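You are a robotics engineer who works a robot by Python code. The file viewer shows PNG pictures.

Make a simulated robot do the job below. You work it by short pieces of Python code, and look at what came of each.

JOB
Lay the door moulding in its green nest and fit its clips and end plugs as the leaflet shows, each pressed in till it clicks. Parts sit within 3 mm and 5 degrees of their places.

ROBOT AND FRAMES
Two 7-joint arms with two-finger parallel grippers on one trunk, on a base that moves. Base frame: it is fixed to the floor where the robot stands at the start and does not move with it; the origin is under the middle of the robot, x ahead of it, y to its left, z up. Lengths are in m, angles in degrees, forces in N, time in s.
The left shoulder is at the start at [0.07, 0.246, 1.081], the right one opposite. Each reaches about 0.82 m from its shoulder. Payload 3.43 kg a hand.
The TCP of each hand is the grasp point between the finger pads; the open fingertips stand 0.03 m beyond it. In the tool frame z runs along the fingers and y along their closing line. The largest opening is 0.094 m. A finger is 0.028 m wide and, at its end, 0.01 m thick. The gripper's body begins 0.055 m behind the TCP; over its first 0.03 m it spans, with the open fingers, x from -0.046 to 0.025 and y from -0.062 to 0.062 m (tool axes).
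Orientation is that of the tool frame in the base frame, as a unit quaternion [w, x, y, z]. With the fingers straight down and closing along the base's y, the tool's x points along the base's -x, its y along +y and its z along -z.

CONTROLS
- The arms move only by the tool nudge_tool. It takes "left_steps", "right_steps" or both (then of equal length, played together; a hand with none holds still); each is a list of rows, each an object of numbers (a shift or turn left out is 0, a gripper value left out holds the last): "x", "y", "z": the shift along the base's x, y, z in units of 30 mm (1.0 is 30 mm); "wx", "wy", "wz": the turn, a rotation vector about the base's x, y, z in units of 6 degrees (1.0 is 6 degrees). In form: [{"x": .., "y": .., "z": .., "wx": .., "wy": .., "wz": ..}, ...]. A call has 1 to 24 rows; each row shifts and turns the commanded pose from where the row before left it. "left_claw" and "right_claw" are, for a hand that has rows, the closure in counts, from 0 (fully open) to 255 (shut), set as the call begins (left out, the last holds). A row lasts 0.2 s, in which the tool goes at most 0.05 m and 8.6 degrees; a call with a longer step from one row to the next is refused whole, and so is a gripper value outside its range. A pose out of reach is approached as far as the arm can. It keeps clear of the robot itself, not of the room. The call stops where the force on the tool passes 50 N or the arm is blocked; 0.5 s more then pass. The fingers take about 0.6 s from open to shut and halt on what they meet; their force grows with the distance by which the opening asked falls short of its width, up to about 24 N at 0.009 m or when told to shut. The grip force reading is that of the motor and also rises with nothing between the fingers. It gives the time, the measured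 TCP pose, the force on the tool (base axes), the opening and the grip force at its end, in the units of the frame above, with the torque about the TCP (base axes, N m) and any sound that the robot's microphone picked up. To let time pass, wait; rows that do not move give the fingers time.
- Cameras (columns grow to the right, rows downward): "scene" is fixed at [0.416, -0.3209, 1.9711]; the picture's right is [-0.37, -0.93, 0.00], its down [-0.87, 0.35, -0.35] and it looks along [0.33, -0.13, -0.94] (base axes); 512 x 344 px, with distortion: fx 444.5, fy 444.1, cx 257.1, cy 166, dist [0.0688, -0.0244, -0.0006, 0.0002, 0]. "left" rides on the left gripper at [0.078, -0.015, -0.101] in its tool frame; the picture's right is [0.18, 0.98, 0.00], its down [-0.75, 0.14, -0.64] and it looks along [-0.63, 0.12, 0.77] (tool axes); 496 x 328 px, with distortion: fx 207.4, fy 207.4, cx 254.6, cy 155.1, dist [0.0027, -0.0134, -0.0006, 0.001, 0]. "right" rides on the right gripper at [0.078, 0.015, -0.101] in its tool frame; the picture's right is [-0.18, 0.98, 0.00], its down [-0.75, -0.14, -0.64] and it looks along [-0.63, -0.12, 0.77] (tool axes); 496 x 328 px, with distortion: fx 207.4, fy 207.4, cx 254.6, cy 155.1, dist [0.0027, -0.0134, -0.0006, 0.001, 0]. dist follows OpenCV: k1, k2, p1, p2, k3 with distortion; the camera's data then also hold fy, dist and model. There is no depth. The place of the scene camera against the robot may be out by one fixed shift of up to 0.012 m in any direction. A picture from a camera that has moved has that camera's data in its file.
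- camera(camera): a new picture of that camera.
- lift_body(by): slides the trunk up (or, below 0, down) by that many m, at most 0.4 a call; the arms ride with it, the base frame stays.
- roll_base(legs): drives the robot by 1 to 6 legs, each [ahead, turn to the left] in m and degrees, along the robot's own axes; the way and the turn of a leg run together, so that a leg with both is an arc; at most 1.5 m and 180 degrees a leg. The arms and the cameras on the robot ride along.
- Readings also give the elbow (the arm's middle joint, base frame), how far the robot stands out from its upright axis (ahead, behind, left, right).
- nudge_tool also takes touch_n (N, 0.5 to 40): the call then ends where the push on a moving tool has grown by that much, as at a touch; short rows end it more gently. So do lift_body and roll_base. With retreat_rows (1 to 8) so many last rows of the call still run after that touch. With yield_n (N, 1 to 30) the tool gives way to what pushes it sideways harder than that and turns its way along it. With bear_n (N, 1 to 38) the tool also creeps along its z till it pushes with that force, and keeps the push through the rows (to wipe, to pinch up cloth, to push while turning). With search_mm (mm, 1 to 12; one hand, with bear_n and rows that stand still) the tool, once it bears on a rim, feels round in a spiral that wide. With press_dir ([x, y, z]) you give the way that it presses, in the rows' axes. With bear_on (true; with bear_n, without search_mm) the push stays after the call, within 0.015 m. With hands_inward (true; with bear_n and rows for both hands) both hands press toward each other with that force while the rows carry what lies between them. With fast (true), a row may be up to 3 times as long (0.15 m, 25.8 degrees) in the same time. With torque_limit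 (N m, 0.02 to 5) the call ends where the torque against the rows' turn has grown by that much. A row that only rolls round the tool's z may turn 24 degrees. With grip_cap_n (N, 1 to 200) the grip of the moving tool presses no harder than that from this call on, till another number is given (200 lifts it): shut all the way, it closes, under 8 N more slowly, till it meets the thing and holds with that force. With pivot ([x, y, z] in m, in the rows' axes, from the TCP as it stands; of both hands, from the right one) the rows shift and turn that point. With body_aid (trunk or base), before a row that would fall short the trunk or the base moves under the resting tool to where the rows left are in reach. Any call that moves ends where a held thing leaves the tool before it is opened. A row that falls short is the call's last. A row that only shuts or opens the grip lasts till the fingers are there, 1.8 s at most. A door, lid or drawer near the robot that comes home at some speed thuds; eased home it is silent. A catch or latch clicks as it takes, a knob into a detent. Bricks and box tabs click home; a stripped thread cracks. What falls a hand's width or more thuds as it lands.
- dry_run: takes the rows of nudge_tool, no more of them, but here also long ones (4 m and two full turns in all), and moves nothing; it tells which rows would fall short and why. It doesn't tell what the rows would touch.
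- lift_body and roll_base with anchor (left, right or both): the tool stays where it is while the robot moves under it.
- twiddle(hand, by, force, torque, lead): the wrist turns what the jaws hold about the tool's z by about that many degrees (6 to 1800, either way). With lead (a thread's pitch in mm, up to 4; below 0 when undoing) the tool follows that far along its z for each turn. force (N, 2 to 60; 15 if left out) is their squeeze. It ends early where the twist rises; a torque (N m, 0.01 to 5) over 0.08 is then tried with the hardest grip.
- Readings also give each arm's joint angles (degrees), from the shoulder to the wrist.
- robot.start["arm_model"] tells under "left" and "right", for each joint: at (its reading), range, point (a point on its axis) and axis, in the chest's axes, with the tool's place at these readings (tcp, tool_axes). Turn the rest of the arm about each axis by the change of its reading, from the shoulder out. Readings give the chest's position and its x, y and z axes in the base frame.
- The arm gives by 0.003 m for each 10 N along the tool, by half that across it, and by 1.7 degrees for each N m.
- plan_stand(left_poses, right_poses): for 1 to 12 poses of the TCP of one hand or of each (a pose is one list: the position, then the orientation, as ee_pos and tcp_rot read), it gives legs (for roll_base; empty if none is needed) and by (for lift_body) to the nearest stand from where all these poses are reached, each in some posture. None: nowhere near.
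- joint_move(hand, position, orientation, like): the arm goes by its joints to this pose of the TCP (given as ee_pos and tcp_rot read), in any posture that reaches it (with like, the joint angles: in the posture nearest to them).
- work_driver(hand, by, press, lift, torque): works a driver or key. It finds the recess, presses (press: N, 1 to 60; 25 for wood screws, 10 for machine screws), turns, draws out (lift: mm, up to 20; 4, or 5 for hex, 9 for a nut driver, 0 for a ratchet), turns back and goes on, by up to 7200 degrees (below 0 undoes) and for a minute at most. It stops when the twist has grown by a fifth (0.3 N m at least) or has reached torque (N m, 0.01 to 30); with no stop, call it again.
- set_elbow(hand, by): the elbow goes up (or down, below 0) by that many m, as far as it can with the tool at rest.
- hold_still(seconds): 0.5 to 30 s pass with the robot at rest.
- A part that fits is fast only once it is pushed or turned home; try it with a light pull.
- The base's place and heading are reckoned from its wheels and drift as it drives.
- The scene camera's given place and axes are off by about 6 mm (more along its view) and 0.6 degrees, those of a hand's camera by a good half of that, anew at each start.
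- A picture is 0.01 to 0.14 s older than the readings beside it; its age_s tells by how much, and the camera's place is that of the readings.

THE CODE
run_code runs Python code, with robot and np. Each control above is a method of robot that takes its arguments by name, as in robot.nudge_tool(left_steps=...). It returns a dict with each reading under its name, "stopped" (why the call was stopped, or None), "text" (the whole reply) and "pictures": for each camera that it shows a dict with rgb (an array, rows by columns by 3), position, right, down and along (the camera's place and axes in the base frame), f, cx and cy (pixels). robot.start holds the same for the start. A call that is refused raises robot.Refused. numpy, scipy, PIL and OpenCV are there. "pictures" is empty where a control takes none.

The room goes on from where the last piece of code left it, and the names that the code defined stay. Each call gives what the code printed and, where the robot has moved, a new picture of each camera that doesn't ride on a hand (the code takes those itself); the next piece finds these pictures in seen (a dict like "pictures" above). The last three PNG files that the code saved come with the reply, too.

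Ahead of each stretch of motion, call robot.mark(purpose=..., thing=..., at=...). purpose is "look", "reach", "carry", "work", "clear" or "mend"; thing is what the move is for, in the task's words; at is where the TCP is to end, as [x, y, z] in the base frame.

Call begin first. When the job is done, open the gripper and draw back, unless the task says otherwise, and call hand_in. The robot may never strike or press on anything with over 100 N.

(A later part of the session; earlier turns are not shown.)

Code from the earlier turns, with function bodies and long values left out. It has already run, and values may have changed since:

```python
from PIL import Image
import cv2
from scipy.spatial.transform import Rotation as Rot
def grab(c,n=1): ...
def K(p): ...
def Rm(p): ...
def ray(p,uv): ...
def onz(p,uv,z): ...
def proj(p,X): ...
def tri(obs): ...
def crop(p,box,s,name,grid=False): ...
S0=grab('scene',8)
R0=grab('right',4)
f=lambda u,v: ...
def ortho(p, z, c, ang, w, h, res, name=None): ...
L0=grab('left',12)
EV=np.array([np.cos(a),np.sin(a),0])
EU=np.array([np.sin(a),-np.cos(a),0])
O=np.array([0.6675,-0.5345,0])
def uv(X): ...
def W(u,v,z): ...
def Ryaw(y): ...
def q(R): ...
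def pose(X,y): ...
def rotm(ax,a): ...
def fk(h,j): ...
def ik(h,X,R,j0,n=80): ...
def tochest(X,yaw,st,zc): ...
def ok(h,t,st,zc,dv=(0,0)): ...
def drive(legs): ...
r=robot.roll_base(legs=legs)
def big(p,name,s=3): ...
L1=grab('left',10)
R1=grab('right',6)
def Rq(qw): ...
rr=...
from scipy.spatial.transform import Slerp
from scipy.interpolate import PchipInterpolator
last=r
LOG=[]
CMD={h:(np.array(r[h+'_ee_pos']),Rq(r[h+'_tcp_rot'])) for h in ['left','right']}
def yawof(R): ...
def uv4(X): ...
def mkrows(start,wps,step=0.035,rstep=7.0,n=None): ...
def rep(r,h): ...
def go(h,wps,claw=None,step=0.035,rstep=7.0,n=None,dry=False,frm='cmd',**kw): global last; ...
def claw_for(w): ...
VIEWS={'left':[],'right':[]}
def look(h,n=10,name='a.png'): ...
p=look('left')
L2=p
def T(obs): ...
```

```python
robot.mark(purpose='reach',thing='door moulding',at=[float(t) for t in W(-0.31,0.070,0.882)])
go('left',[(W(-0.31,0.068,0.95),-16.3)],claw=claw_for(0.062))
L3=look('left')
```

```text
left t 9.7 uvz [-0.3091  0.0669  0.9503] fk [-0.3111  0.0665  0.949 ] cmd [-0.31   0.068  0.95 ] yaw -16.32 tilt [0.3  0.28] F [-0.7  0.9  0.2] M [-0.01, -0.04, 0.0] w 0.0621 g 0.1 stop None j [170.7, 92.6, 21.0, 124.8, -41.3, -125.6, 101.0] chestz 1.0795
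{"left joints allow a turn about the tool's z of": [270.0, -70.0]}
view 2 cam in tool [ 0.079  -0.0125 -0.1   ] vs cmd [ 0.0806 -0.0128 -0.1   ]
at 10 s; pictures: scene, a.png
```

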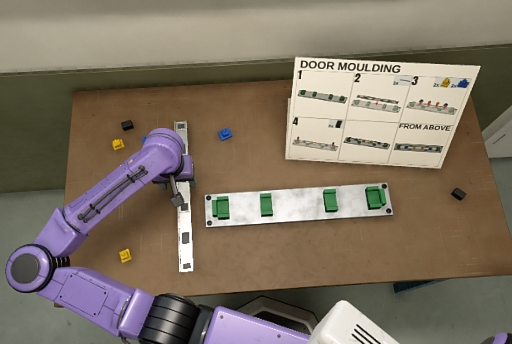

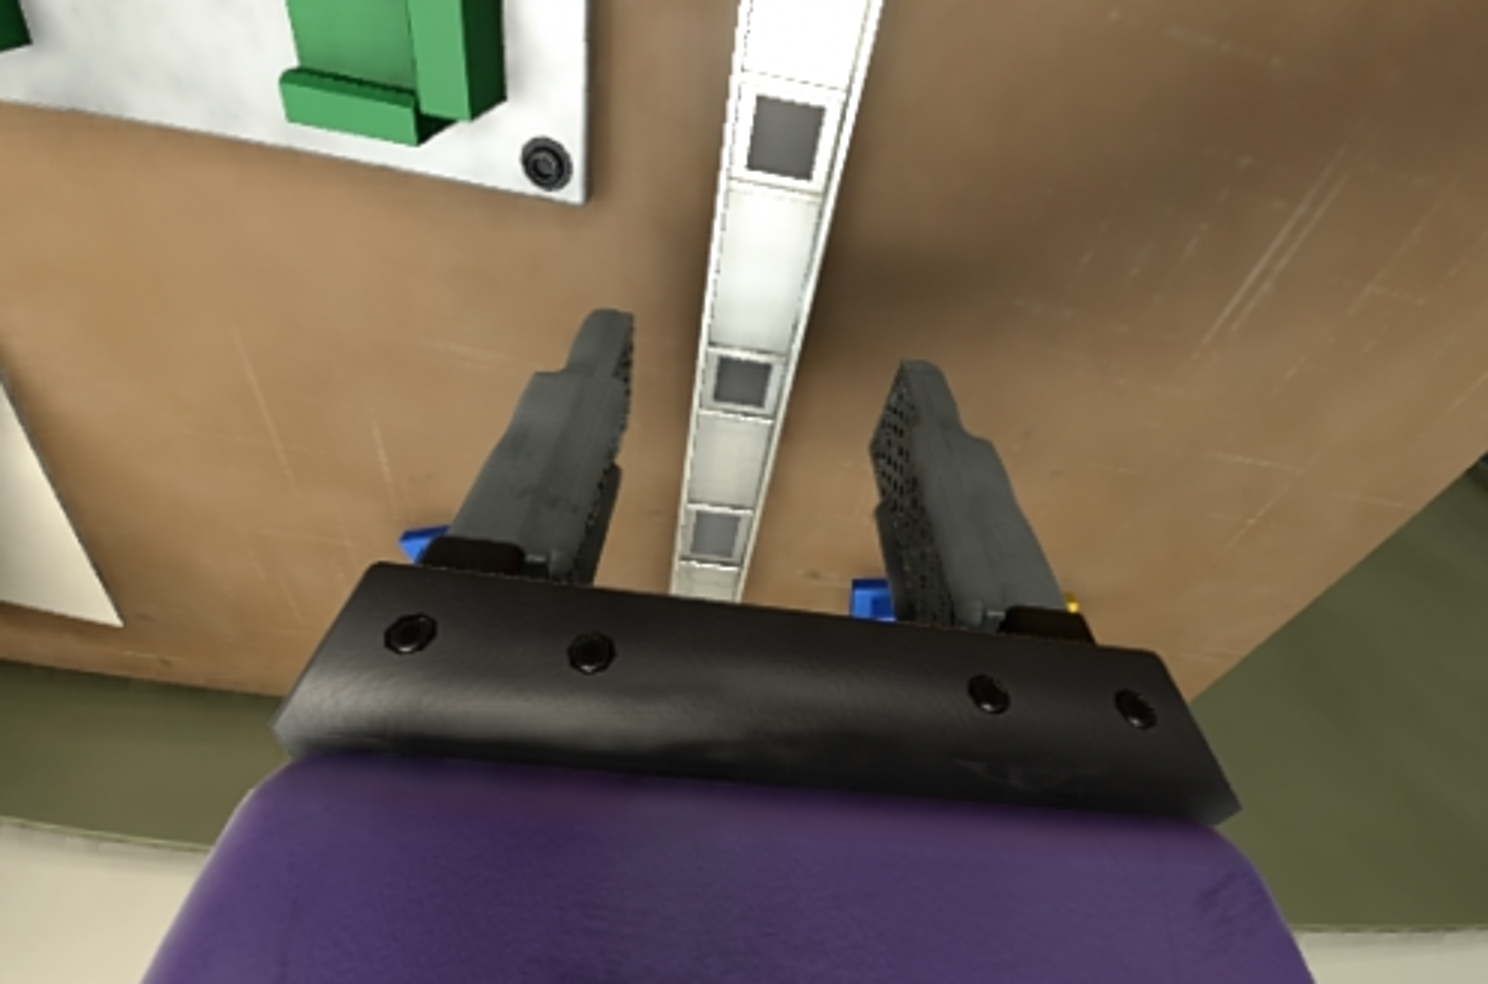

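```python
print(last['left_elbow'])
T([(L3,f(546,163)),(L2,f(1024,199))])
T([(L3,f(786,138)),(L2,f(1185,155))])
T([(L3,f(742,381)),(L2,f(1113,332))])
T([(L3,f(715,533)),(L1,f(1439,108))])
crop(L3,(85,0,305,80),8,'a.png')
crop(L3,(170,90,340,205),9,'b.png')
crop(L1,(150,85,360,180),8,'c.png')
```

```text
[0.7009, 0.0459, 1.0721]
[-0.243   0.0488  0.8581] [array([-0. ,  0.2]), array([ 0. , -0.1])]
[-0.3091  0.0291  0.8518] [array([-0. ,  0.1]), array([ 0. , -0.1])]
[-0.3126  0.1136  0.8507] [array([0. , 0.4]), array([-0. , -0.3])]
[-0.3163  0.1939  0.8545] [array([0.3, 0.8]), array([-0.5, -0.5])]
at 10 s; pictures: a.png, b.png, c.png
```

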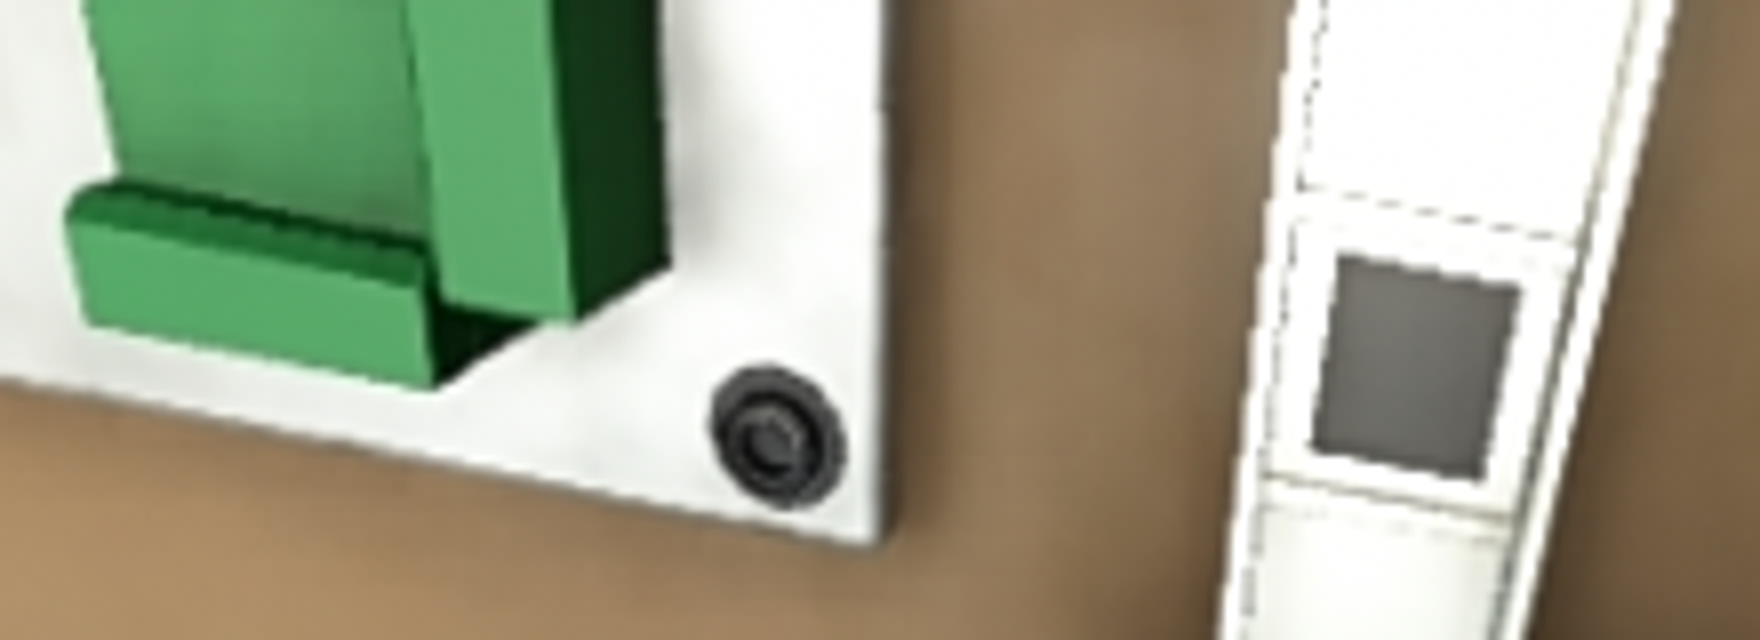

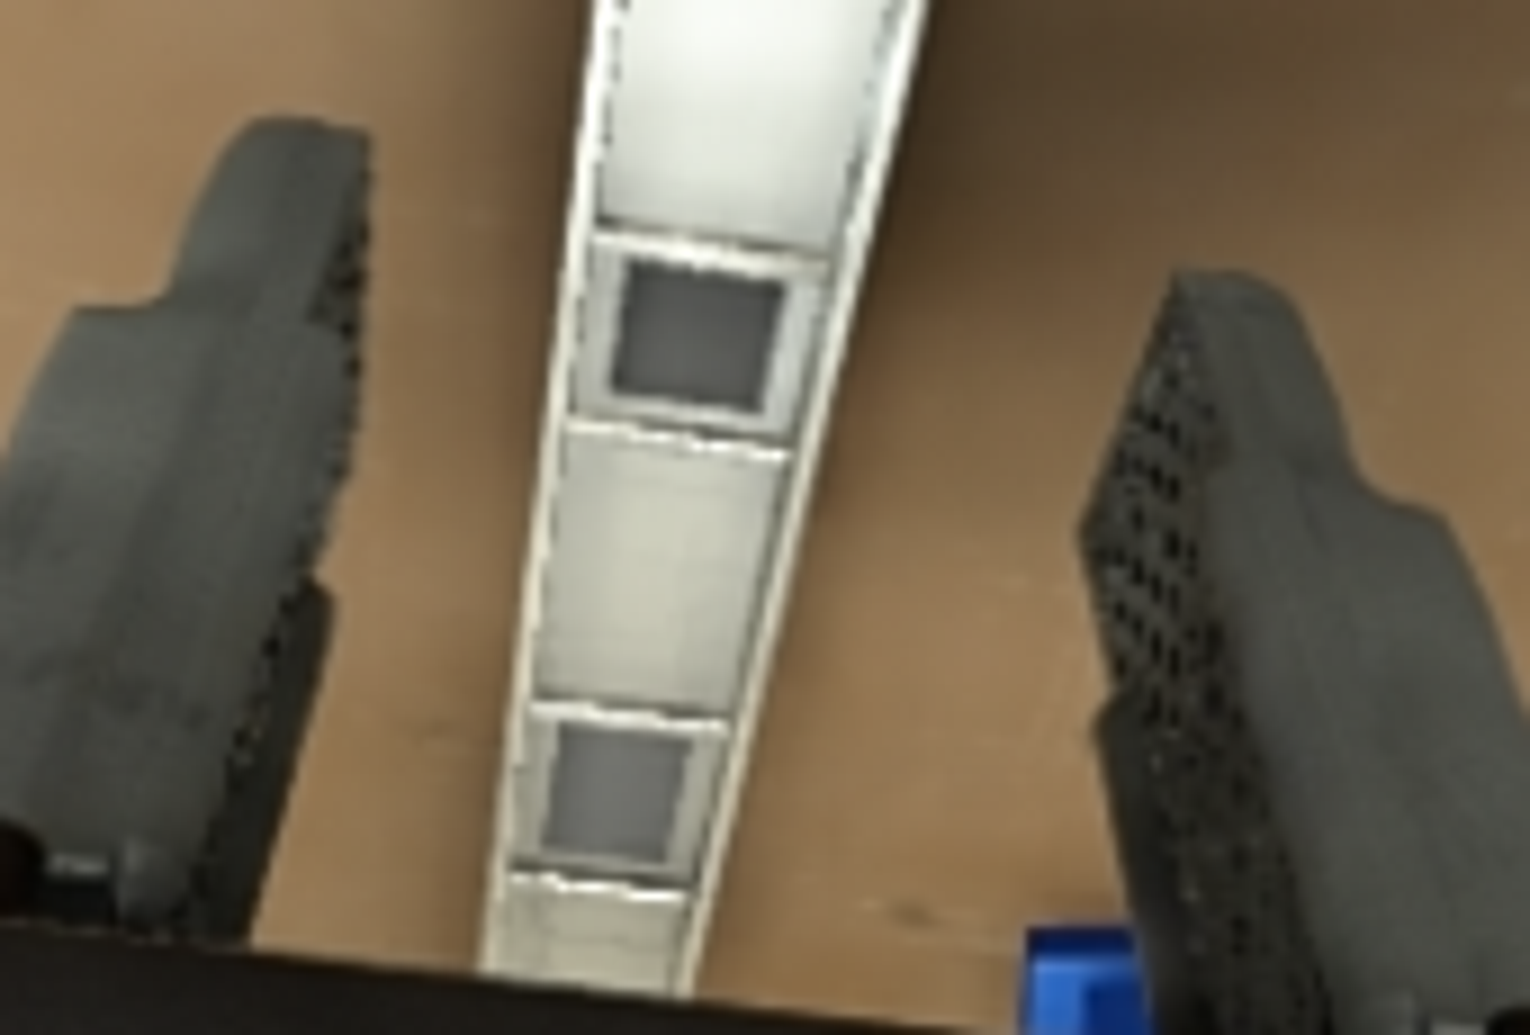

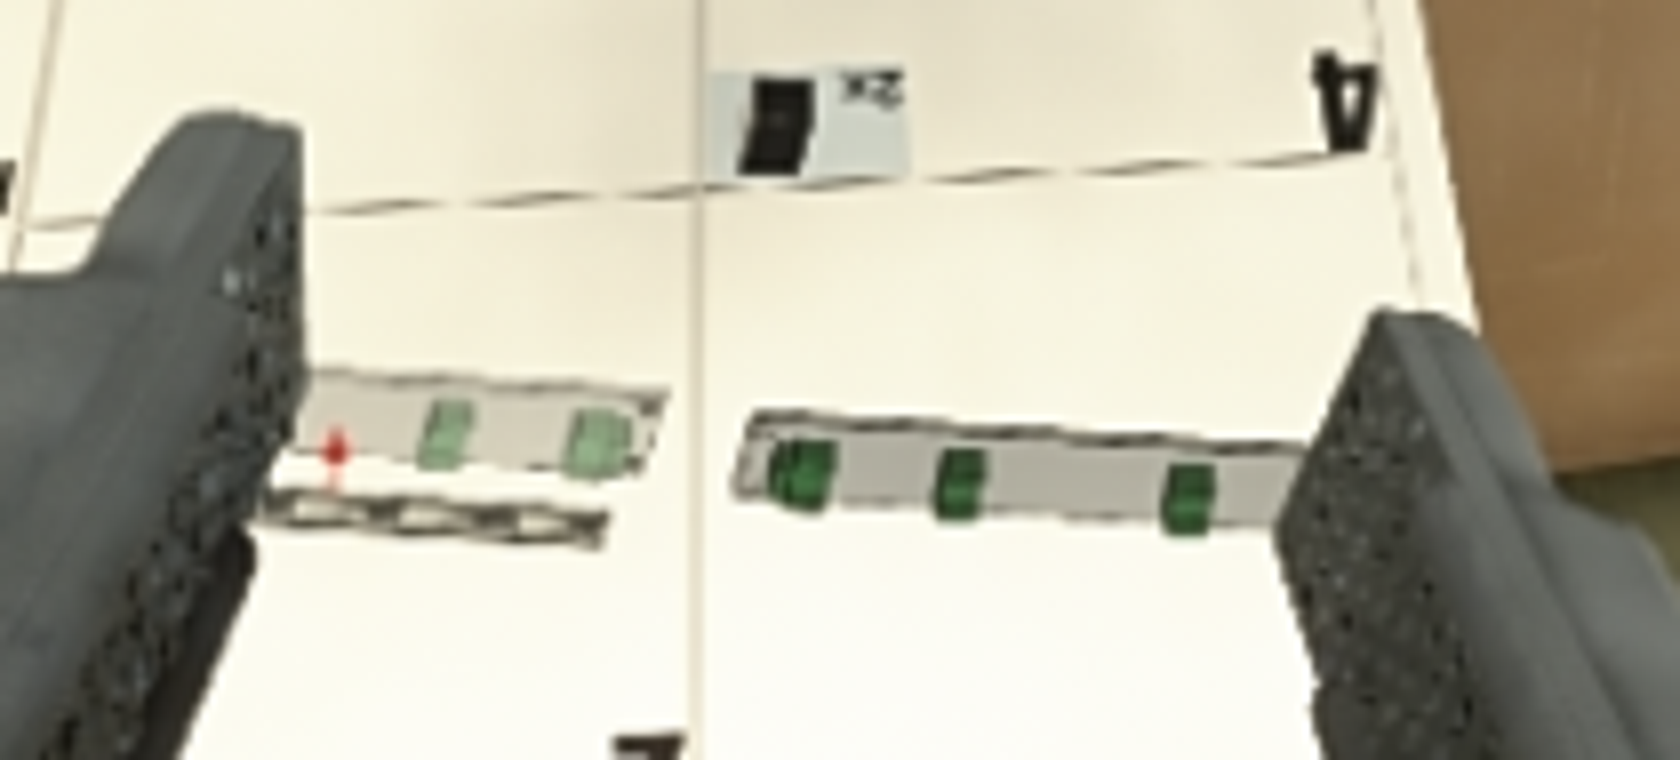

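```python
def cp(o,s): return lambda u,v:(o[0]+(u+.5)/s-.5,o[1]+(v+.5)/s-.5)
def orthon(M): U,_,Vt=np.linalg.svd(M);return U@Vt
NOM={'left':(np.array([0.078,-0.015,-0.101]),orthon(np.array([[0.1847,0.9828,0],[-0.7523,0.1414,-0.6434],[-0.6323,0.1188,0.7655]]))),
'right':(np.array([0.078,0.015,-0.101]),orthon(np.array([[-0.1847,0.9828,0],[-0.7523,-0.1414,-0.6434],[-0.6323,-0.1188,0.7655]])))}
def mkcam(p,pos,R): d=dict(p);d['position']=pos;d['right'],d['down'],d['along']=R;return d
tc=mkcam(L1,*NOM['left'])
g=cp((150,85),8);g2=cp((170,90),9)
for pt in [g(301,127),g(1374,309),g(307,383),g(1275,527),g2(371,132),g2(1175,268),g2(1079,535)]: print(onz(tc,pt,0.03).round(4))
a3=cp((85,0),8);a2=cp((290,0),9)
for p3,p2 in [((86,323),(146,599)),((435,390),(369,607)),((576,323),(484,547)),((878,545),(518,665)),((68,213),(148,536)),((1339,253),(905,389)),((1523,288),(1036,389)),((1484,482),(971,541)),((1310,446),(851,537))]:
    T([(L3,a3(*p3)),(L2,a2(*p2))])
for v in VIEWS['left']:
    print((Rm(v)@Rq(v['r']['left_tcp_rot']).as_matrix()).round(4).tolist())
```

```text
[ 0.0088 -0.0484  0.03  ]
[0.0087 0.0476 0.03  ]
[-0.0175 -0.0483  0.03  ]
[-0.0173  0.0476  0.03  ]
[ 0.0089 -0.0325  0.03  ]
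[0.0089 0.0313 0.03  ]
[-0.0187  0.0317  0.03  ]
[-0.1899  0.043   0.8859] [array([-0. , -0.1]), array([-0., -0.])]
[-0.2197  0.0428  0.8852] [array([0. , 0.1]), array([ 0. , -0.1])]
[-0.2327  0.0346  0.8848] [array([-0. ,  0.3]), array([ 0. , -0.2])]
[-0.2541  0.0578  0.8584] [array([-0. ,  0.1]), array([ 0. , -0.1])]
[-0.1891  0.0353  0.8837] [array([0.1, 0.8]), array([ 0. , -0.5])]
[-0.2987  0.02    0.8518] [array([ 0. , -0.2]), array([-0. ,  0.1])]
[-0.3185  0.0193  0.8498] [array([ 0.1, -0.2]), array([-0.1,  0.1])]
[-0.3196  0.0396  0.8488] [array([-0. ,  0.2]), array([ 0. , -0.2])]
[-0.2994  0.0391  0.8523] [array([-0. ,  0.2]), array([ 0. , -0.2])]
[[0.1844, 0.9829, -0.0018], [-0.7523, 0.1399, -0.6438], [-0.6326, 0.1201, 0.7652]]
[[0.1853, 0.9827, 0.0006], [-0.755, 0.1428, -0.6401], [-0.629, 0.118, 0.7683]]
[[0.1846, 0.9827, -0.0017], [-0.754, 0.1405, -0.6416], [-0.6304, 0.1197, 0.7669]]
at 10 s; pictures: none, as the robot has not moved
```

```python
def lineu(p,pts_,z,v=0.06):
    A=np.array([uv4(onz(p,t,z)) for t in pts_]);k=np.polyfit(A[:,1],A[:,0],1);return round(float(np.polyval(k,v)),4),round(float(np.degrees(np.arctan(-k[0]))),2)
for z in [0.858,0.862,0.866]:
    print(z,'L2',lineu(L2,[a2(1018,0),a2(592,1170)],z),lineu(L2,[a2(1302,0),a2(792,1170)],z),'L3',lineu(L3,[a3(1288,0),a3(1220,640),g2(478,970)],z),lineu(L3,[a3(1675,0),a3(1527,640),g2(694,995)],z))
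tc3=mkcam(L3,*NOM['left'])
for t in [a3(1339,253),a3(1523,288),a3(1484,482),a3(1310,446),g2(625,260),g2(785,281),g2(765,417),g2(610,390)]: print(onz(tc3,t,0.099).round(4))
for t in [a3(1300,195),a3(1575,250),a3(1268,490),a3(1510,535),g2(597,240),g2(828,268),g2(568,427),g2(790,457),g2(532,708),g2(728,724),g2(512,880),g2(688,893)]: print('rib',onz(tc3,t,0.094).round(4))
ortho(L3,0.851,W(-0.31,0.11,0),-16.3,0.12,0.26,0.0002,'a.png')
```

```text
0.858 L2 (-0.2934, 2.69) (-0.3293, 2.81) L3 (-0.2926, 2.48) (-0.3279, 2.55)
0.862 L2 (-0.2911, 2.69) (-0.3265, 2.81) L3 (-0.2927, 2.48) (-0.3273, 2.55)
0.866 L2 (-0.2888, 2.69) (-0.3237, 2.81) L3 (-0.2929, 2.48) (-0.3267, 2.55)
[ 0.0457 -0.0113  0.099 ]
[0.0461 0.0085 0.099 ]
[0.0265 0.0089 0.099 ]
[ 0.0266 -0.0111  0.099 ]
[-0.0388 -0.0105  0.099 ]
[-0.038   0.0092  0.099 ]
[-0.0584  0.0106  0.099 ]
[-0.0579 -0.0098  0.099 ]
rib [ 0.0508 -0.0161  0.094 ]
rib [0.0513 0.0123 0.094 ]
rib [ 0.0225 -0.015   0.094 ]
rib [0.0228 0.0125 0.094 ]
rib [-0.0338 -0.0142  0.094 ]
rib [-0.0325  0.0133  0.094 ]
rib [-0.0611 -0.0144  0.094 ]
rib [-0.0605  0.0143  0.094 ]
rib [-0.1112 -0.0137  0.094 ]
rib [-0.1091  0.0146  0.094 ]
rib [-0.1489 -0.0129  0.094 ]
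rib [-0.1469  0.0148  0.094 ]
at 10 s; pictures: a.png
```

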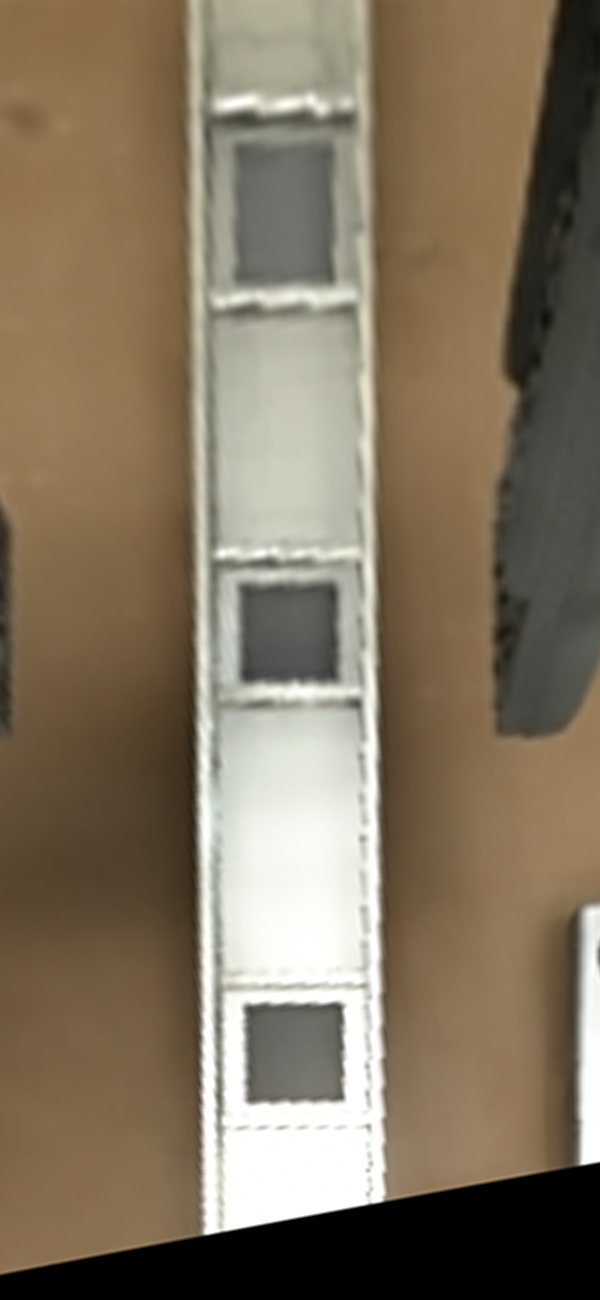

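```python
go('left',[(W(-0.31,0.0695,0.889),-15.5)],step=0.025)
L4=look('left')
go('left',[(W(-0.31,0.0695,0.880),-15.5)],n=3,touch_n=3)
L5=look('left',name='b.png')
```

```text
left t 10.9 uvz [-0.31    0.0694  0.8908] fk [-0.3111  0.069   0.8882] cmd [-0.31    0.0695  0.889 ] yaw -15.51 tilt [0. 0.] F [-0.2  0.7  0.5] M [0.01, -0.01, 0.05] w 0.0621 g 0.1 stop None j [157.5, 93.5, 23.4, 125.2, -55.0, -113.2, 93.8] chestz 1.0803
{"left joints allow a turn about the tool's z of": [260.0, -70.0]}
view 3 cam in tool [ 0.0789 -0.0144 -0.0991] vs cmd [ 0.079  -0.0144 -0.1009]
left t 12.0 uvz [-0.3096  0.0684  0.8803] fk [-0.3098  0.0681  0.8799] cmd [-0.31    0.0695  0.88  ] yaw -15.51 tilt [-0.11 -0.02] F [-0.5  0.2 -0.2] M [-0.02, 0.0, -0.02] w 0.0621 g 0.1 stop None j [149.2, 92.9, 29.9, 125.3, -56.8, -110.5, 92.5] chestz 1.0804
{"left joints allow a turn about the tool's z of": [260.0, -80.0]}
view 4 cam in tool [ 0.0788 -0.0143 -0.1016] vs cmd [ 0.0799 -0.0149 -0.1019]
at 12 s; pictures: scene, a.png, b.png
```

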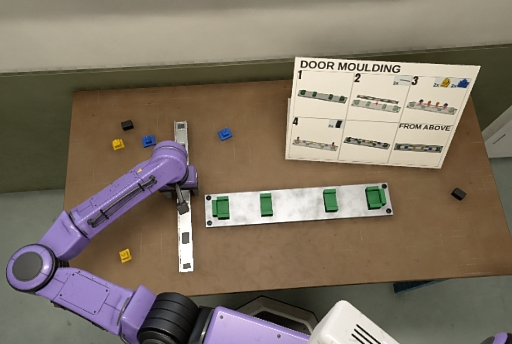

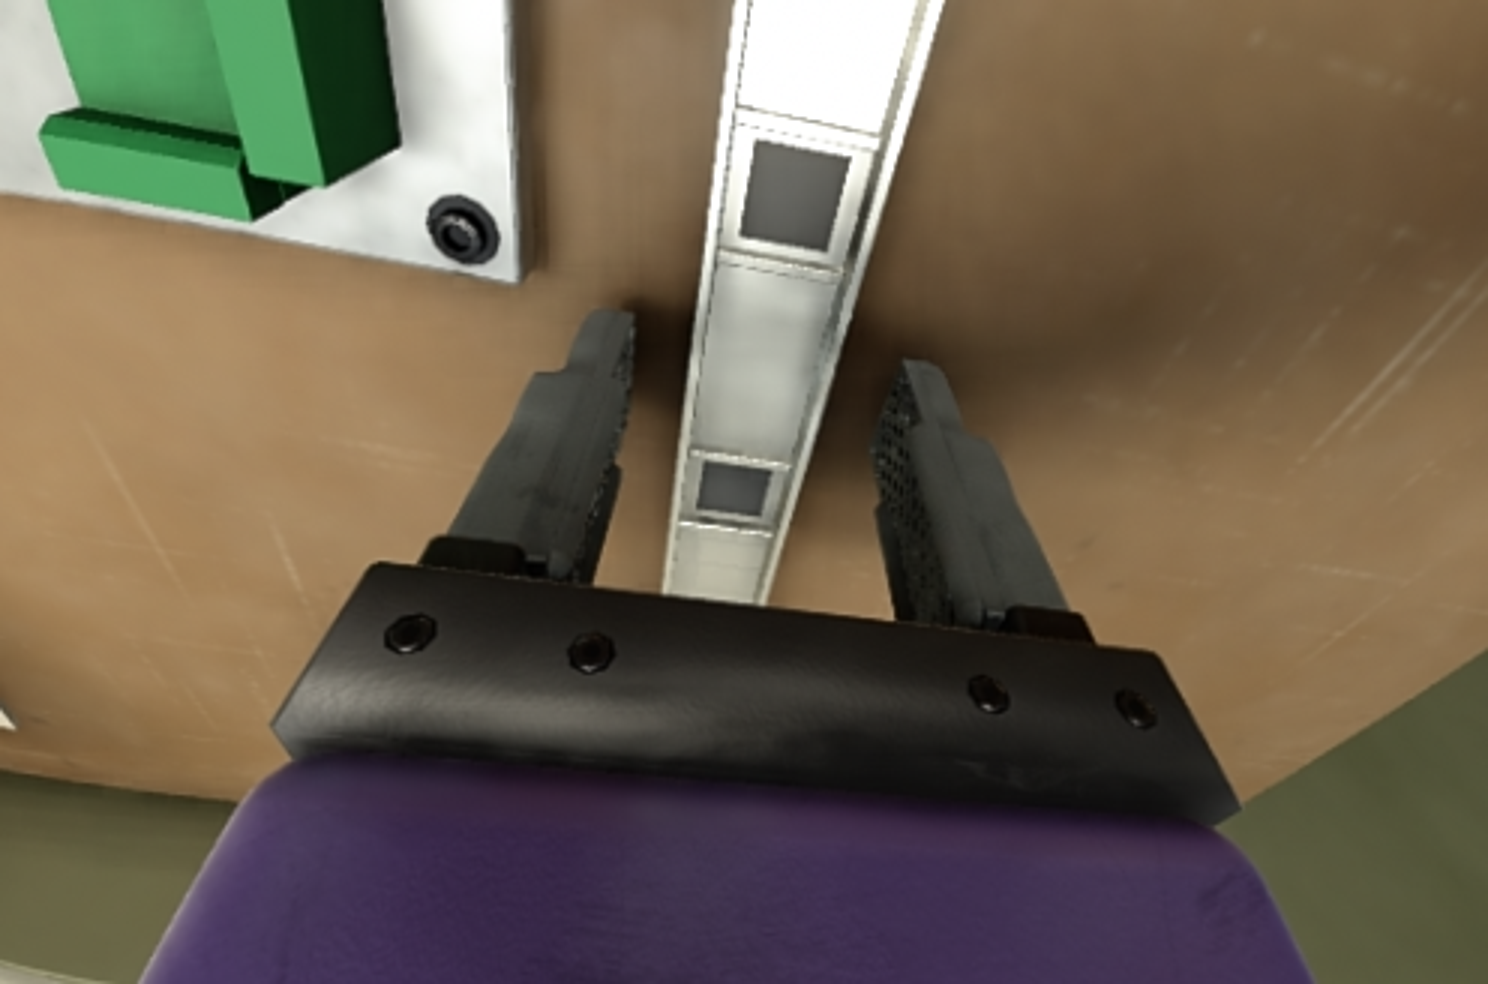

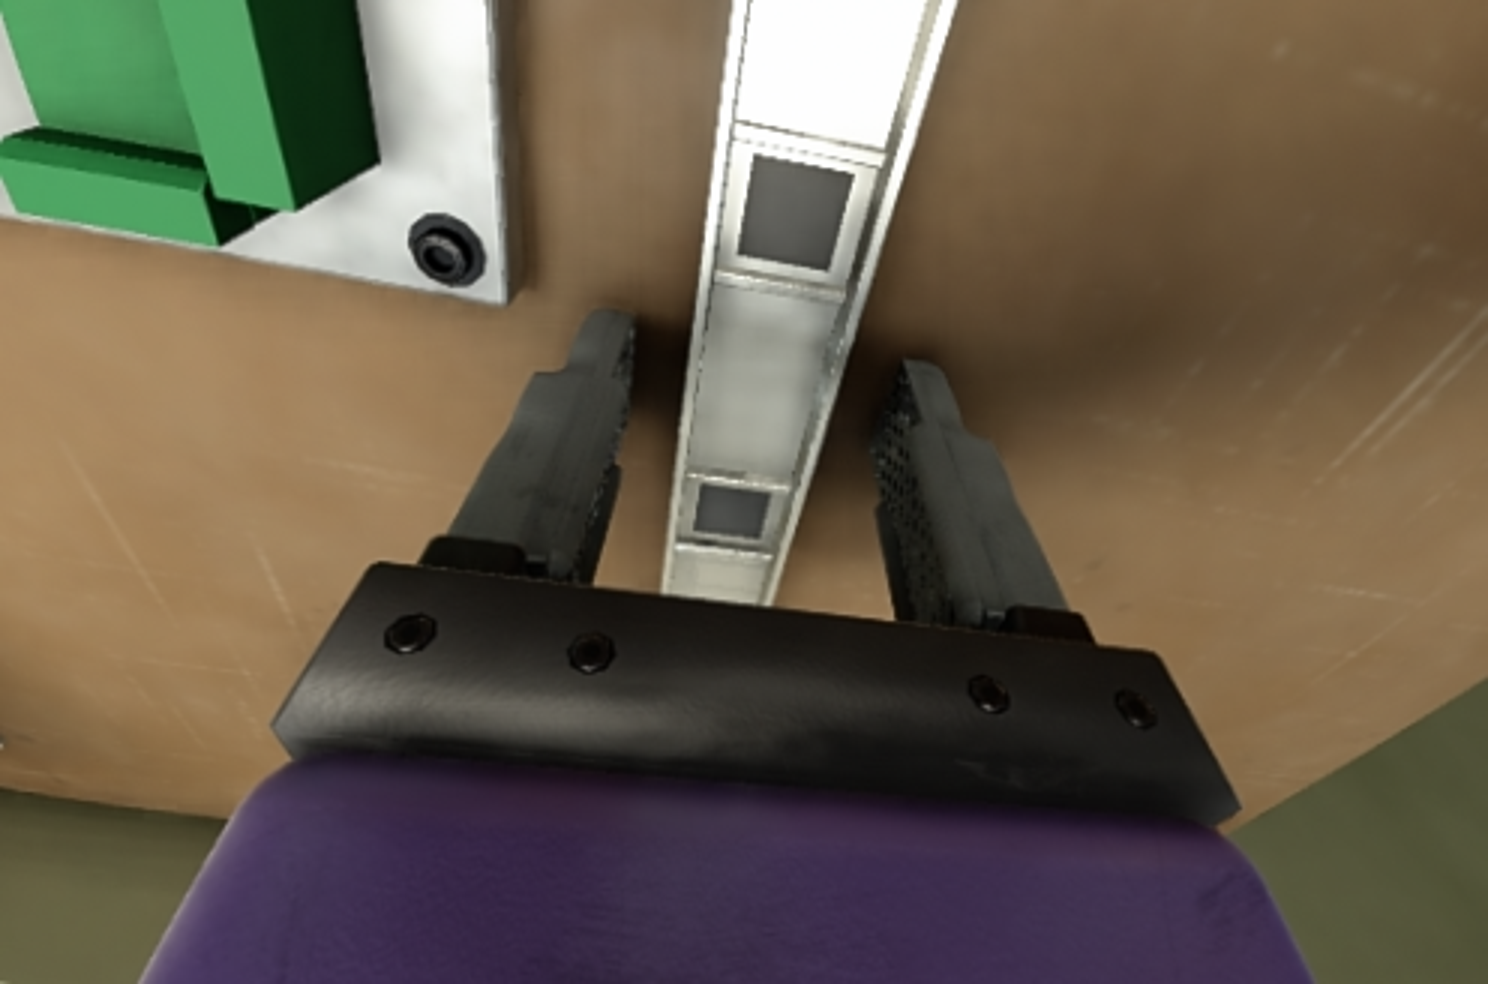

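```python
src=r'''
from scipy.ndimage import map_coordinates
TW=np.array([EU,EV,[0,0,1]]).T   # table->base
PR={}
def par(n,v,s): PR[n]=[v,v,s]
def vals(): return {k:v[0] for k,v in PR.items()}
def rv(w):
    a=np.linalg.norm(w)
    return np.eye(3) if a<1e-12 else rotm(np.array(w)/a,np.radians(a))
def par6(n,v,s):
    for k,a,b in zip('xyzabc',v,s): par(n+'.'+k,a,b)
def get6(P,n): return rv([P[n+'.a'],P[n+'.b'],0])@rv([0,0,P[n+'.c']]),np.array([P[n+'.x'],P[n+'.y'],P[n+'.z']])
def show6(n): P=vals();print(n,np.round([P[n+'.'+k]*1000 for k in 'xyz'],1),np.round([P[n+'.'+k] for k in 'abc'],2),'sd',np.round([SD.get(n+'.'+k,0)*1000 for k in 'xyz'],1),np.round([SD.get(n+'.'+k,0) for k in 'abc'],2))
def mul(A,B): return A[0]@B[0],A[0]@B[1]+A[1]
def inv(A): return A[0].T,-A[0].T@A[1]
def app(A,X): return X@A[0].T+A[1]
def prism(poly,lo,hi,ax):
    poly=np.array(poly,float);return np.vstack([np.insert(poly,ax,lo,1),np.insert(poly,ax,hi,1)])
def box(x0,x1,y0,y1,z0,z1): return prism([(x0,y0),(x1,y0),(x1,y1),(x0,y1)],z0,z1,2)
def pedges(V):
    n=len(V)//2;return [V[[i,(i+1)%n]] for i in range(n)]+[V[[n+i,n+(i+1)%n]] for i in range(n)]+[V[[i,n+i]] for i in range(n)]
def planes(V):
    n=len(V)//2;c=V.mean(0);F=[(0,1,2),(n,n+1,n+2)]+[(i,(i+1)%n,n+i) for i in range(n)];out=[]
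    for a,b,d in F:
        N=np.cross(V[b]-V[a],V[d]-V[a]);N/=np.linalg.norm(N)+1e-15
        if N@(c-V[a])>0:N=-N
        out.append(np.r_[N,N@V[a]])
    return np.array(out)
def occl(C,X,V,eps=1e-4):
    pl=planes(V);D=X-C;den=D@pl[:,:3].T;num=(pl[:,3]-eps-pl[:,:3]@C)[None,:]
    den=np.where(np.abs(den)<1e-12,1e-12,den);t=num/den
    t0=np.max(np.where(den<0,t,0),1);t1=np.min(np.where(den>0,t,1),1)
    return t0<np.minimum(t1,1)
def m_nest(P):
    S=[];E=[]
    b=box(-P['pl'],P['pl'],-P['pw'],P['pw'],-P['pt'],0);S.append(b);E+=pedges(b)[4:8]
    for s in (1,-1):
        for c,l in ((P['ca'],P['la']),(P['cb'],P['lb'])):
            x0,x1=s*c-l,s*c+l
            b=box(x0,x1,-P['wo'],P['wo'],0,P['zf']);S.append(b);e=pedges(b);E+=e[:4]+e[8:]
            E+=[np.array([[x,-P['wi'],P['zf']],[x,P['wi'],P['zf']]]) for x in ((x0,x1) if c<0.1 else (s*(c-l),))]
            for t in (1,-1):
                w=prism([(t*P['wi'],P['zf']),(t*P['wo'],P['zf']),(t*P['wo'],P['zw']),(t*P['wt'],P['zw']),(t*P['wi'],P['zc'])],x0,x1,0);S.append(w);e=pedges(w);E+=[e[i] for i in (1,2,6,7,10,12,13)]
        w=prism([(s*P['ei'],0),(s*P['eo'],0),(s*P['eo'],P['ze']),(s*P['et'],P['ze']),(s*P['ei'],P['zc'])],-P['we'],P['we'],1);S.append(w);e=pedges(w);E+=[e[i] for i in (1,2,6,7,11,12,13)]
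    return S,E
def m_mould(P):
    l,w,h=P['ml'],P['mw'],P['mh'];S=[box(-l,l,-w,w,-P['mf'],0),box(-l,l,w-0.0025,w,0,h),box(-l,l,-w,-w+0.0025,0,h)]
    E=[np.array([[-l,t*w,h],[l,t*w,h]]) for t in (1,-1)]
    for s in (1,-1):
        for i in '123':
            c,a=s*P['p'+i],P['a'+i];E+=pedges(box(c-a,c+a,-P['aw'],P['aw'],0,0.0002))[4:8]
            for t in (1,-1): S.append(box(c+t*(a+0.004)-0.0015,c+t*(a+0.004)+0.0015,-w+0.002,w-0.002,0,0.005))
    return S,E
def m_fing(P,w):
    S=[box(-0.06,0.030,-0.07,0.07,-0.2,-0.052)]
    for t in (1,-1): S+=[box(-0.0155,0.0155,t*(w/2-0.0005),t*(w/2+0.013),-0.06,0.0315),box(-0.019,0.019,t*(w/2),t*(w/2+0.021),-0.06,0.005)]
    return S
MODELS={'nest':m_nest,'mould':m_mould}
VW={}
def addview(name,p,h,objs,sp=0.0006,sr=0.12):
    if h=='scene': T0=(TW.T@Rm(p).T,uv4(p['position']));w=None;T0=(orthon(T0[0]),T0[1]);key='scene'
    else:
        r=p['r'];Ra=Rq(r[h+'_tcp_rot']).as_matrix();Rb=Rm(p).T@NOM[h][1];xf,Rf,_,_=fk(h,r[h+'_joint angles']);C=Rot.from_euler('z',-38.48,degrees=True).as_matrix()
        R=orthon(Ra+Rb+C@Rf);X=(np.array(r[h+'_ee_pos'])+p['position']-R@NOM[h][0]+C@xf+np.array(r['chest position']))/3
        T0=(TW.T@R,uv4(X));w=r[h+'_width'];key=name
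        par6(name,[0]*6,[sp]*3+[sr]*3)
    VW[name]=dict(p=p,h=h,T0=T0,objs=objs,w=w,key=key,im=p['rgb'].astype(float))
def toolT(P,v):
    D=get6(P,v['key']);return D[0]@v['T0'][0],v['T0'][1]+D[1]
def heT(P,h):
    D=get6(P,'he_'+h);return D[0]@NOM[h][1].T,NOM[h][0]+D[1]
def camT(P,v): return toolT(P,v) if v['h']=='scene' else mul(toolT(P,v),heT(P,v['h']))
def pj(p,Xc):
    x=Xc[:,0]/Xc[:,2];y=Xc[:,1]/Xc[:,2];k1,k2,p1,p2,k3=p['dist'];r2=x*x+y*y;d=1+k1*r2+k2*r2*r2
    return np.c_[(x*d+2*p1*x*y+p2*(r2+2*x*x))*p['f']+p['cx'],(y*d+p1*(r2+2*y*y)+2*p2*x*y)*p['fy']+p['cy']]
FLIP=(np.diag([-1.,1,-1]),np.zeros(3))
def objT(P,v,o): return mul(mul(toolT(P,v),FLIP),get6(P,o)) if o.startswith('H') else get6(P,o)
_c={}
def geom(P,v,solids=True,cache=None):
    S=[];E=[];ow=[]
    for m,o in v['objs']:
        if cache is not None and m in cache: s,e=cache[m]
        else:
            s,e=MODELS[m](P);e=np.array(e)
            if cache is not None: cache[m]=(s,e)
        A=objT(P,v,o)
        if solids:S+=[app(A,x) for x in s]
        E.append(app(A,e));ow+=[o]*len(e)
    if solids and v['w'] is not None: S+=[app(toolT(P,v),x) for x in m_fing(P,v['w'])]
    return S,np.concatenate(E),ow
def samples(P,v,sp=1.5):
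    S,E,ow=geom(P,v);C=camT(P,v);Ci=inv(C);I=[];Tt=[]
    for i,e in enumerate(E):
        d=max(0.1,np.linalg.norm(e.mean(0)-C[1]));ec=app(Ci,e)
        L=np.linalg.norm(e[1]-e[0])/d*v['p']['f']
        if ec[:,2].min()>0.05: L=np.linalg.norm(ec[0,:2]/ec[0,2]-ec[1,:2]/ec[1,2])*v['p']['f']
        if L<3.5:continue
        n=int(min(max(1,(L-2.5)/sp),14 if np.linalg.norm(e[1]-e[0])<0.1 else 60));m=1.5/L
        I+=[i]*n;Tt+=list(m+(1-2*m)*(np.arange(n)+.5)/n)
    I=np.array(I);Tt=np.array(Tt);X=E[I,0]+(E[I,1]-E[I,0])*Tt[:,None];Xc=app(Ci,X);U=pj(v['p'],Xc);H,Wd=v['im'].shape[:2]
    k=(Xc[:,2]>0.03)&(np.hypot(Xc[:,0],Xc[:,1])<1.7*Xc[:,2])&(U[:,0]>3)&(U[:,0]<Wd-4)&(U[:,1]>3)&(U[:,1]<H-4)
    I,Tt,X,U=I[k],Tt[k],X[k],U[k];k=np.ones(len(I),bool)
    for s in S: k&=~occl(C[1],X,s)
    if 'mask' in v: k&=~v['mask'][U[:,1].round().astype(int),U[:,0].round().astype(int)]
    I,Tt,X,U=I[k],Tt[k],X[k],U[k]
    D=pj(v['p'],app(Ci,X+1e-3*(E[I,1]-E[I,0])))-U;D/=np.linalg.norm(D,axis=1)[:,None]
    return I,Tt,U,np.c_[-D[:,1],D[:,0]],np.array(ow)[I]
def match(P,v,rad,thr=9):
    I,Tt,U,N,ow=samples(P,v)
    if len(I)==0: v['m']=(I,Tt,U,N,ow);return
    s=np.arange(-rad-0.5,rad+0.51,0.125);Q=U[:,None]+N[:,None]*s[None,:,None]
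    pr=np.stack([map_coordinates(v['im'][...,c],[Q[...,1],Q[...,0]],order=3,mode='nearest') for c in range(3)],-1)
    G=np.linalg.norm(pr[:,8:]-pr[:,:-8],axis=2);s=s[4:-4]
    pk=np.zeros_like(G,bool);pk[:,1:-1]=(G[:,1:-1]>=G[:,:-2])&(G[:,1:-1]>G[:,2:])
    sc=np.where(pk,G*np.exp(-0.5*(s/(0.7*rad))**2),0);j=sc.argmax(1);g=sc.max(1);k=g>thr
    v['m']=(I[k],Tt[k],(U+N*s[j][:,None])[k],N[k],ow[k])
def vres(P,v,cache=None):
    I,Tt,U,N,_=v['m']
    if len(I)==0:return np.zeros(0)
    _,E,_=geom(P,v,False,cache);X=E[I,0]+(E[I,1]-E[I,0])*Tt[:,None]
    return ((pj(v['p'],app(inv(camT(P,v)),X))-U)*N).sum(1)
EXTRA=[];SD={}
def fit(views,free,rads=(3,2,1.5,1.2),sig=0.6,verbose=True):
    names=[k for k in PR if PR[k][2]>0 and any(k==f_ or k.startswith(f_+'.') or (f_=='shape' and '.' not in k) for f_ in free)]
    for rad in rads:
        P=vals()
        for n in views: match(P,VW[n],rad)
        for it in range(2):
            P=vals();c0={};R0=[vres(P,VW[n],c0) for n in views];ex=lambda P:np.concatenate([np.zeros(0)]+[e(P) for e in EXTRA]);e0=ex(P);r=np.concatenate(R0);J=[];Je=[]
            for k in names:
                Q=dict(P);h=PR[k][2]*1e-3;Q[k]+=h;b=k.split('.')[0];c=c0 if '.' in k else {}
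                J.append(np.concatenate([(vres(Q,VW[n],c)-r0)*1e3 if ('.' not in k or b==VW[n]['key'] or b=='he_'+VW[n]['h'] or b in [o for _,o in VW[n]['objs']]) else 0*r0 for n,r0 in zip(views,R0)]));Je.append((ex(Q)-e0)*1e3)
            J=np.array(J).T;Je=np.array(Je).T;z=np.array([(PR[k][0]-PR[k][1])/PR[k][2] for k in names]);d=np.zeros(len(names))
            for _ in range(6):
                w=1/(1+((r+J@d)/(0.25*rad))**2)/sig**2
                A=J.T@(J*w[:,None])+Je.T@Je+np.eye(len(names));d=-np.linalg.solve(A,J.T@(w*r)+Je.T@e0+z)
            for k,x in zip(names,d): PR[k][0]+=x*PR[k][2]
    Cv=np.linalg.inv(A)
    for i,k in enumerate(names): SD[k]=np.sqrt(Cv[i,i])*PR[k][2]
    P=vals()
    if verbose: print(' '.join('%s:%d/%.2f'%(n,len(VW[n]['m'][0]),np.median(np.abs(vres(P,VW[n]))) if len(VW[n]['m'][0]) else 0) for n in views))
def overlay(n,bx=None,s=3,name='a.png',dots=True):
    v=VW[n];H,Wd=v['im'].shape[:2];x0,y0,x1,y1=bx or (0,0,Wd,H);x0=max(x0,0);y0=max(y0,0)
    im=cv2.resize(v['p']['rgb'][y0:y1,x0:x1],None,fx=s,fy=s,interpolation=cv2.INTER_CUBIC)
    if dots:
      for u in samples(vals(),v,1.0)[2]: cv2.circle(im,(int(round((u[0]-x0+.5)*s-.5)),int(round((u[1]-y0+.5)*s-.5))),1 if s<6 else 2,(255,0,0),-1)
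    if name: Image.fromarray(im).save(name)
    return im
def calcam(n):
    v=VW[n];C=camT(vals(),v);return mkcam(v['p'],W(*C[1]),(TW@C[0]).T)
def shapes(ks=None): print({k:(round(v[0]*1000,1),round(SD.get(k,0)*1000,1)) for k,v in PR.items() if '.' not in k and (ks is None or k in ks)}.__repr__().replace('np.float64',''))
'''
open('fw.py','w').write(src);exec(src)
for k,v in dict(pl=.246,pw=.045,pt=.008,ca=.084,la=.015,cb=.196,lb=.015,wo=.029,wi=.0185,wt=.021,zf=.016,zc=.022,zw=.027,ze=.027,ei=.211,et=.214,eo=.223,we=.021,ml=.21,mw=.0175,mh=.009,mf=.003,p1=.042,p2=.126,p3=.196,a1=.01,a2=.015,a3=.006,aw=.01).items(): par(k,v,0.003)
par6('he_left',[0.003,0,0,0,0,0],[0.003]*3+[0.4]*3);par6('he_right',[0]*6,[0.003]*3+[0.4]*3);PR['he_left.x'][1]=0
par6('scene',[-0.010,0.012,0,0,0,0],[0.02]*3+[1]*3)
par6('N',[-0.008,0.011,0.858,0,0,0],[0.01,0.01,0.01,0.05,0.05,2])
par6('M0',[-0.3105,0.0685,0.851,0,0,92.5],[0.01,0.01,0.01,0.05,0.05,2])
par('fx',0.013,0.002)
FING={'left':[(g(301,127),1,-.0941),(g(1374,309),1,.0941),(g(307,383),-1,-.0941),(g(1275,527),-1,.0941),(g2(371,132),1,-.0621),(g2(1175,268),1,.0621),(g2(1079,535),-1,.0621)],'right':[]}
par('fg',0.0005,0.001)
def fres(P):
    out=[]
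    for h in FING:
        if not FING[h]:continue
        X=np.array([[sx*P['fx'],w/2+np.sign(w)*P['fg'],0.03] for _,sx,w in FING[h]])
        out.append(((pj(L1,app(inv(heT(P,h)),X))-np.array([u for u,_,_ in FING[h]]))/np.array([0.4,1.0])).ravel())
    return np.concatenate(out)
EXTRA[:]=[fres]
ob=[('nest','N'),('mould','M0')]
for n,p in dict(L1=L1,L2=L2,L3=L3,L4=L4,L5=L5).items(): addview(n,VIEWS['left'][int(n[1])-1],'left',ob)
addview('S0',S0,'scene',ob);addview('R1',VIEWS['right'][0],'right',ob)
overlay('L2');overlay('S0',(150,100,420,290),6,'b.png');overlay('R1',(350,0,496,110),6,'c.png')
```

```text
at 12 s; pictures: a.png, b.png, c.png
```

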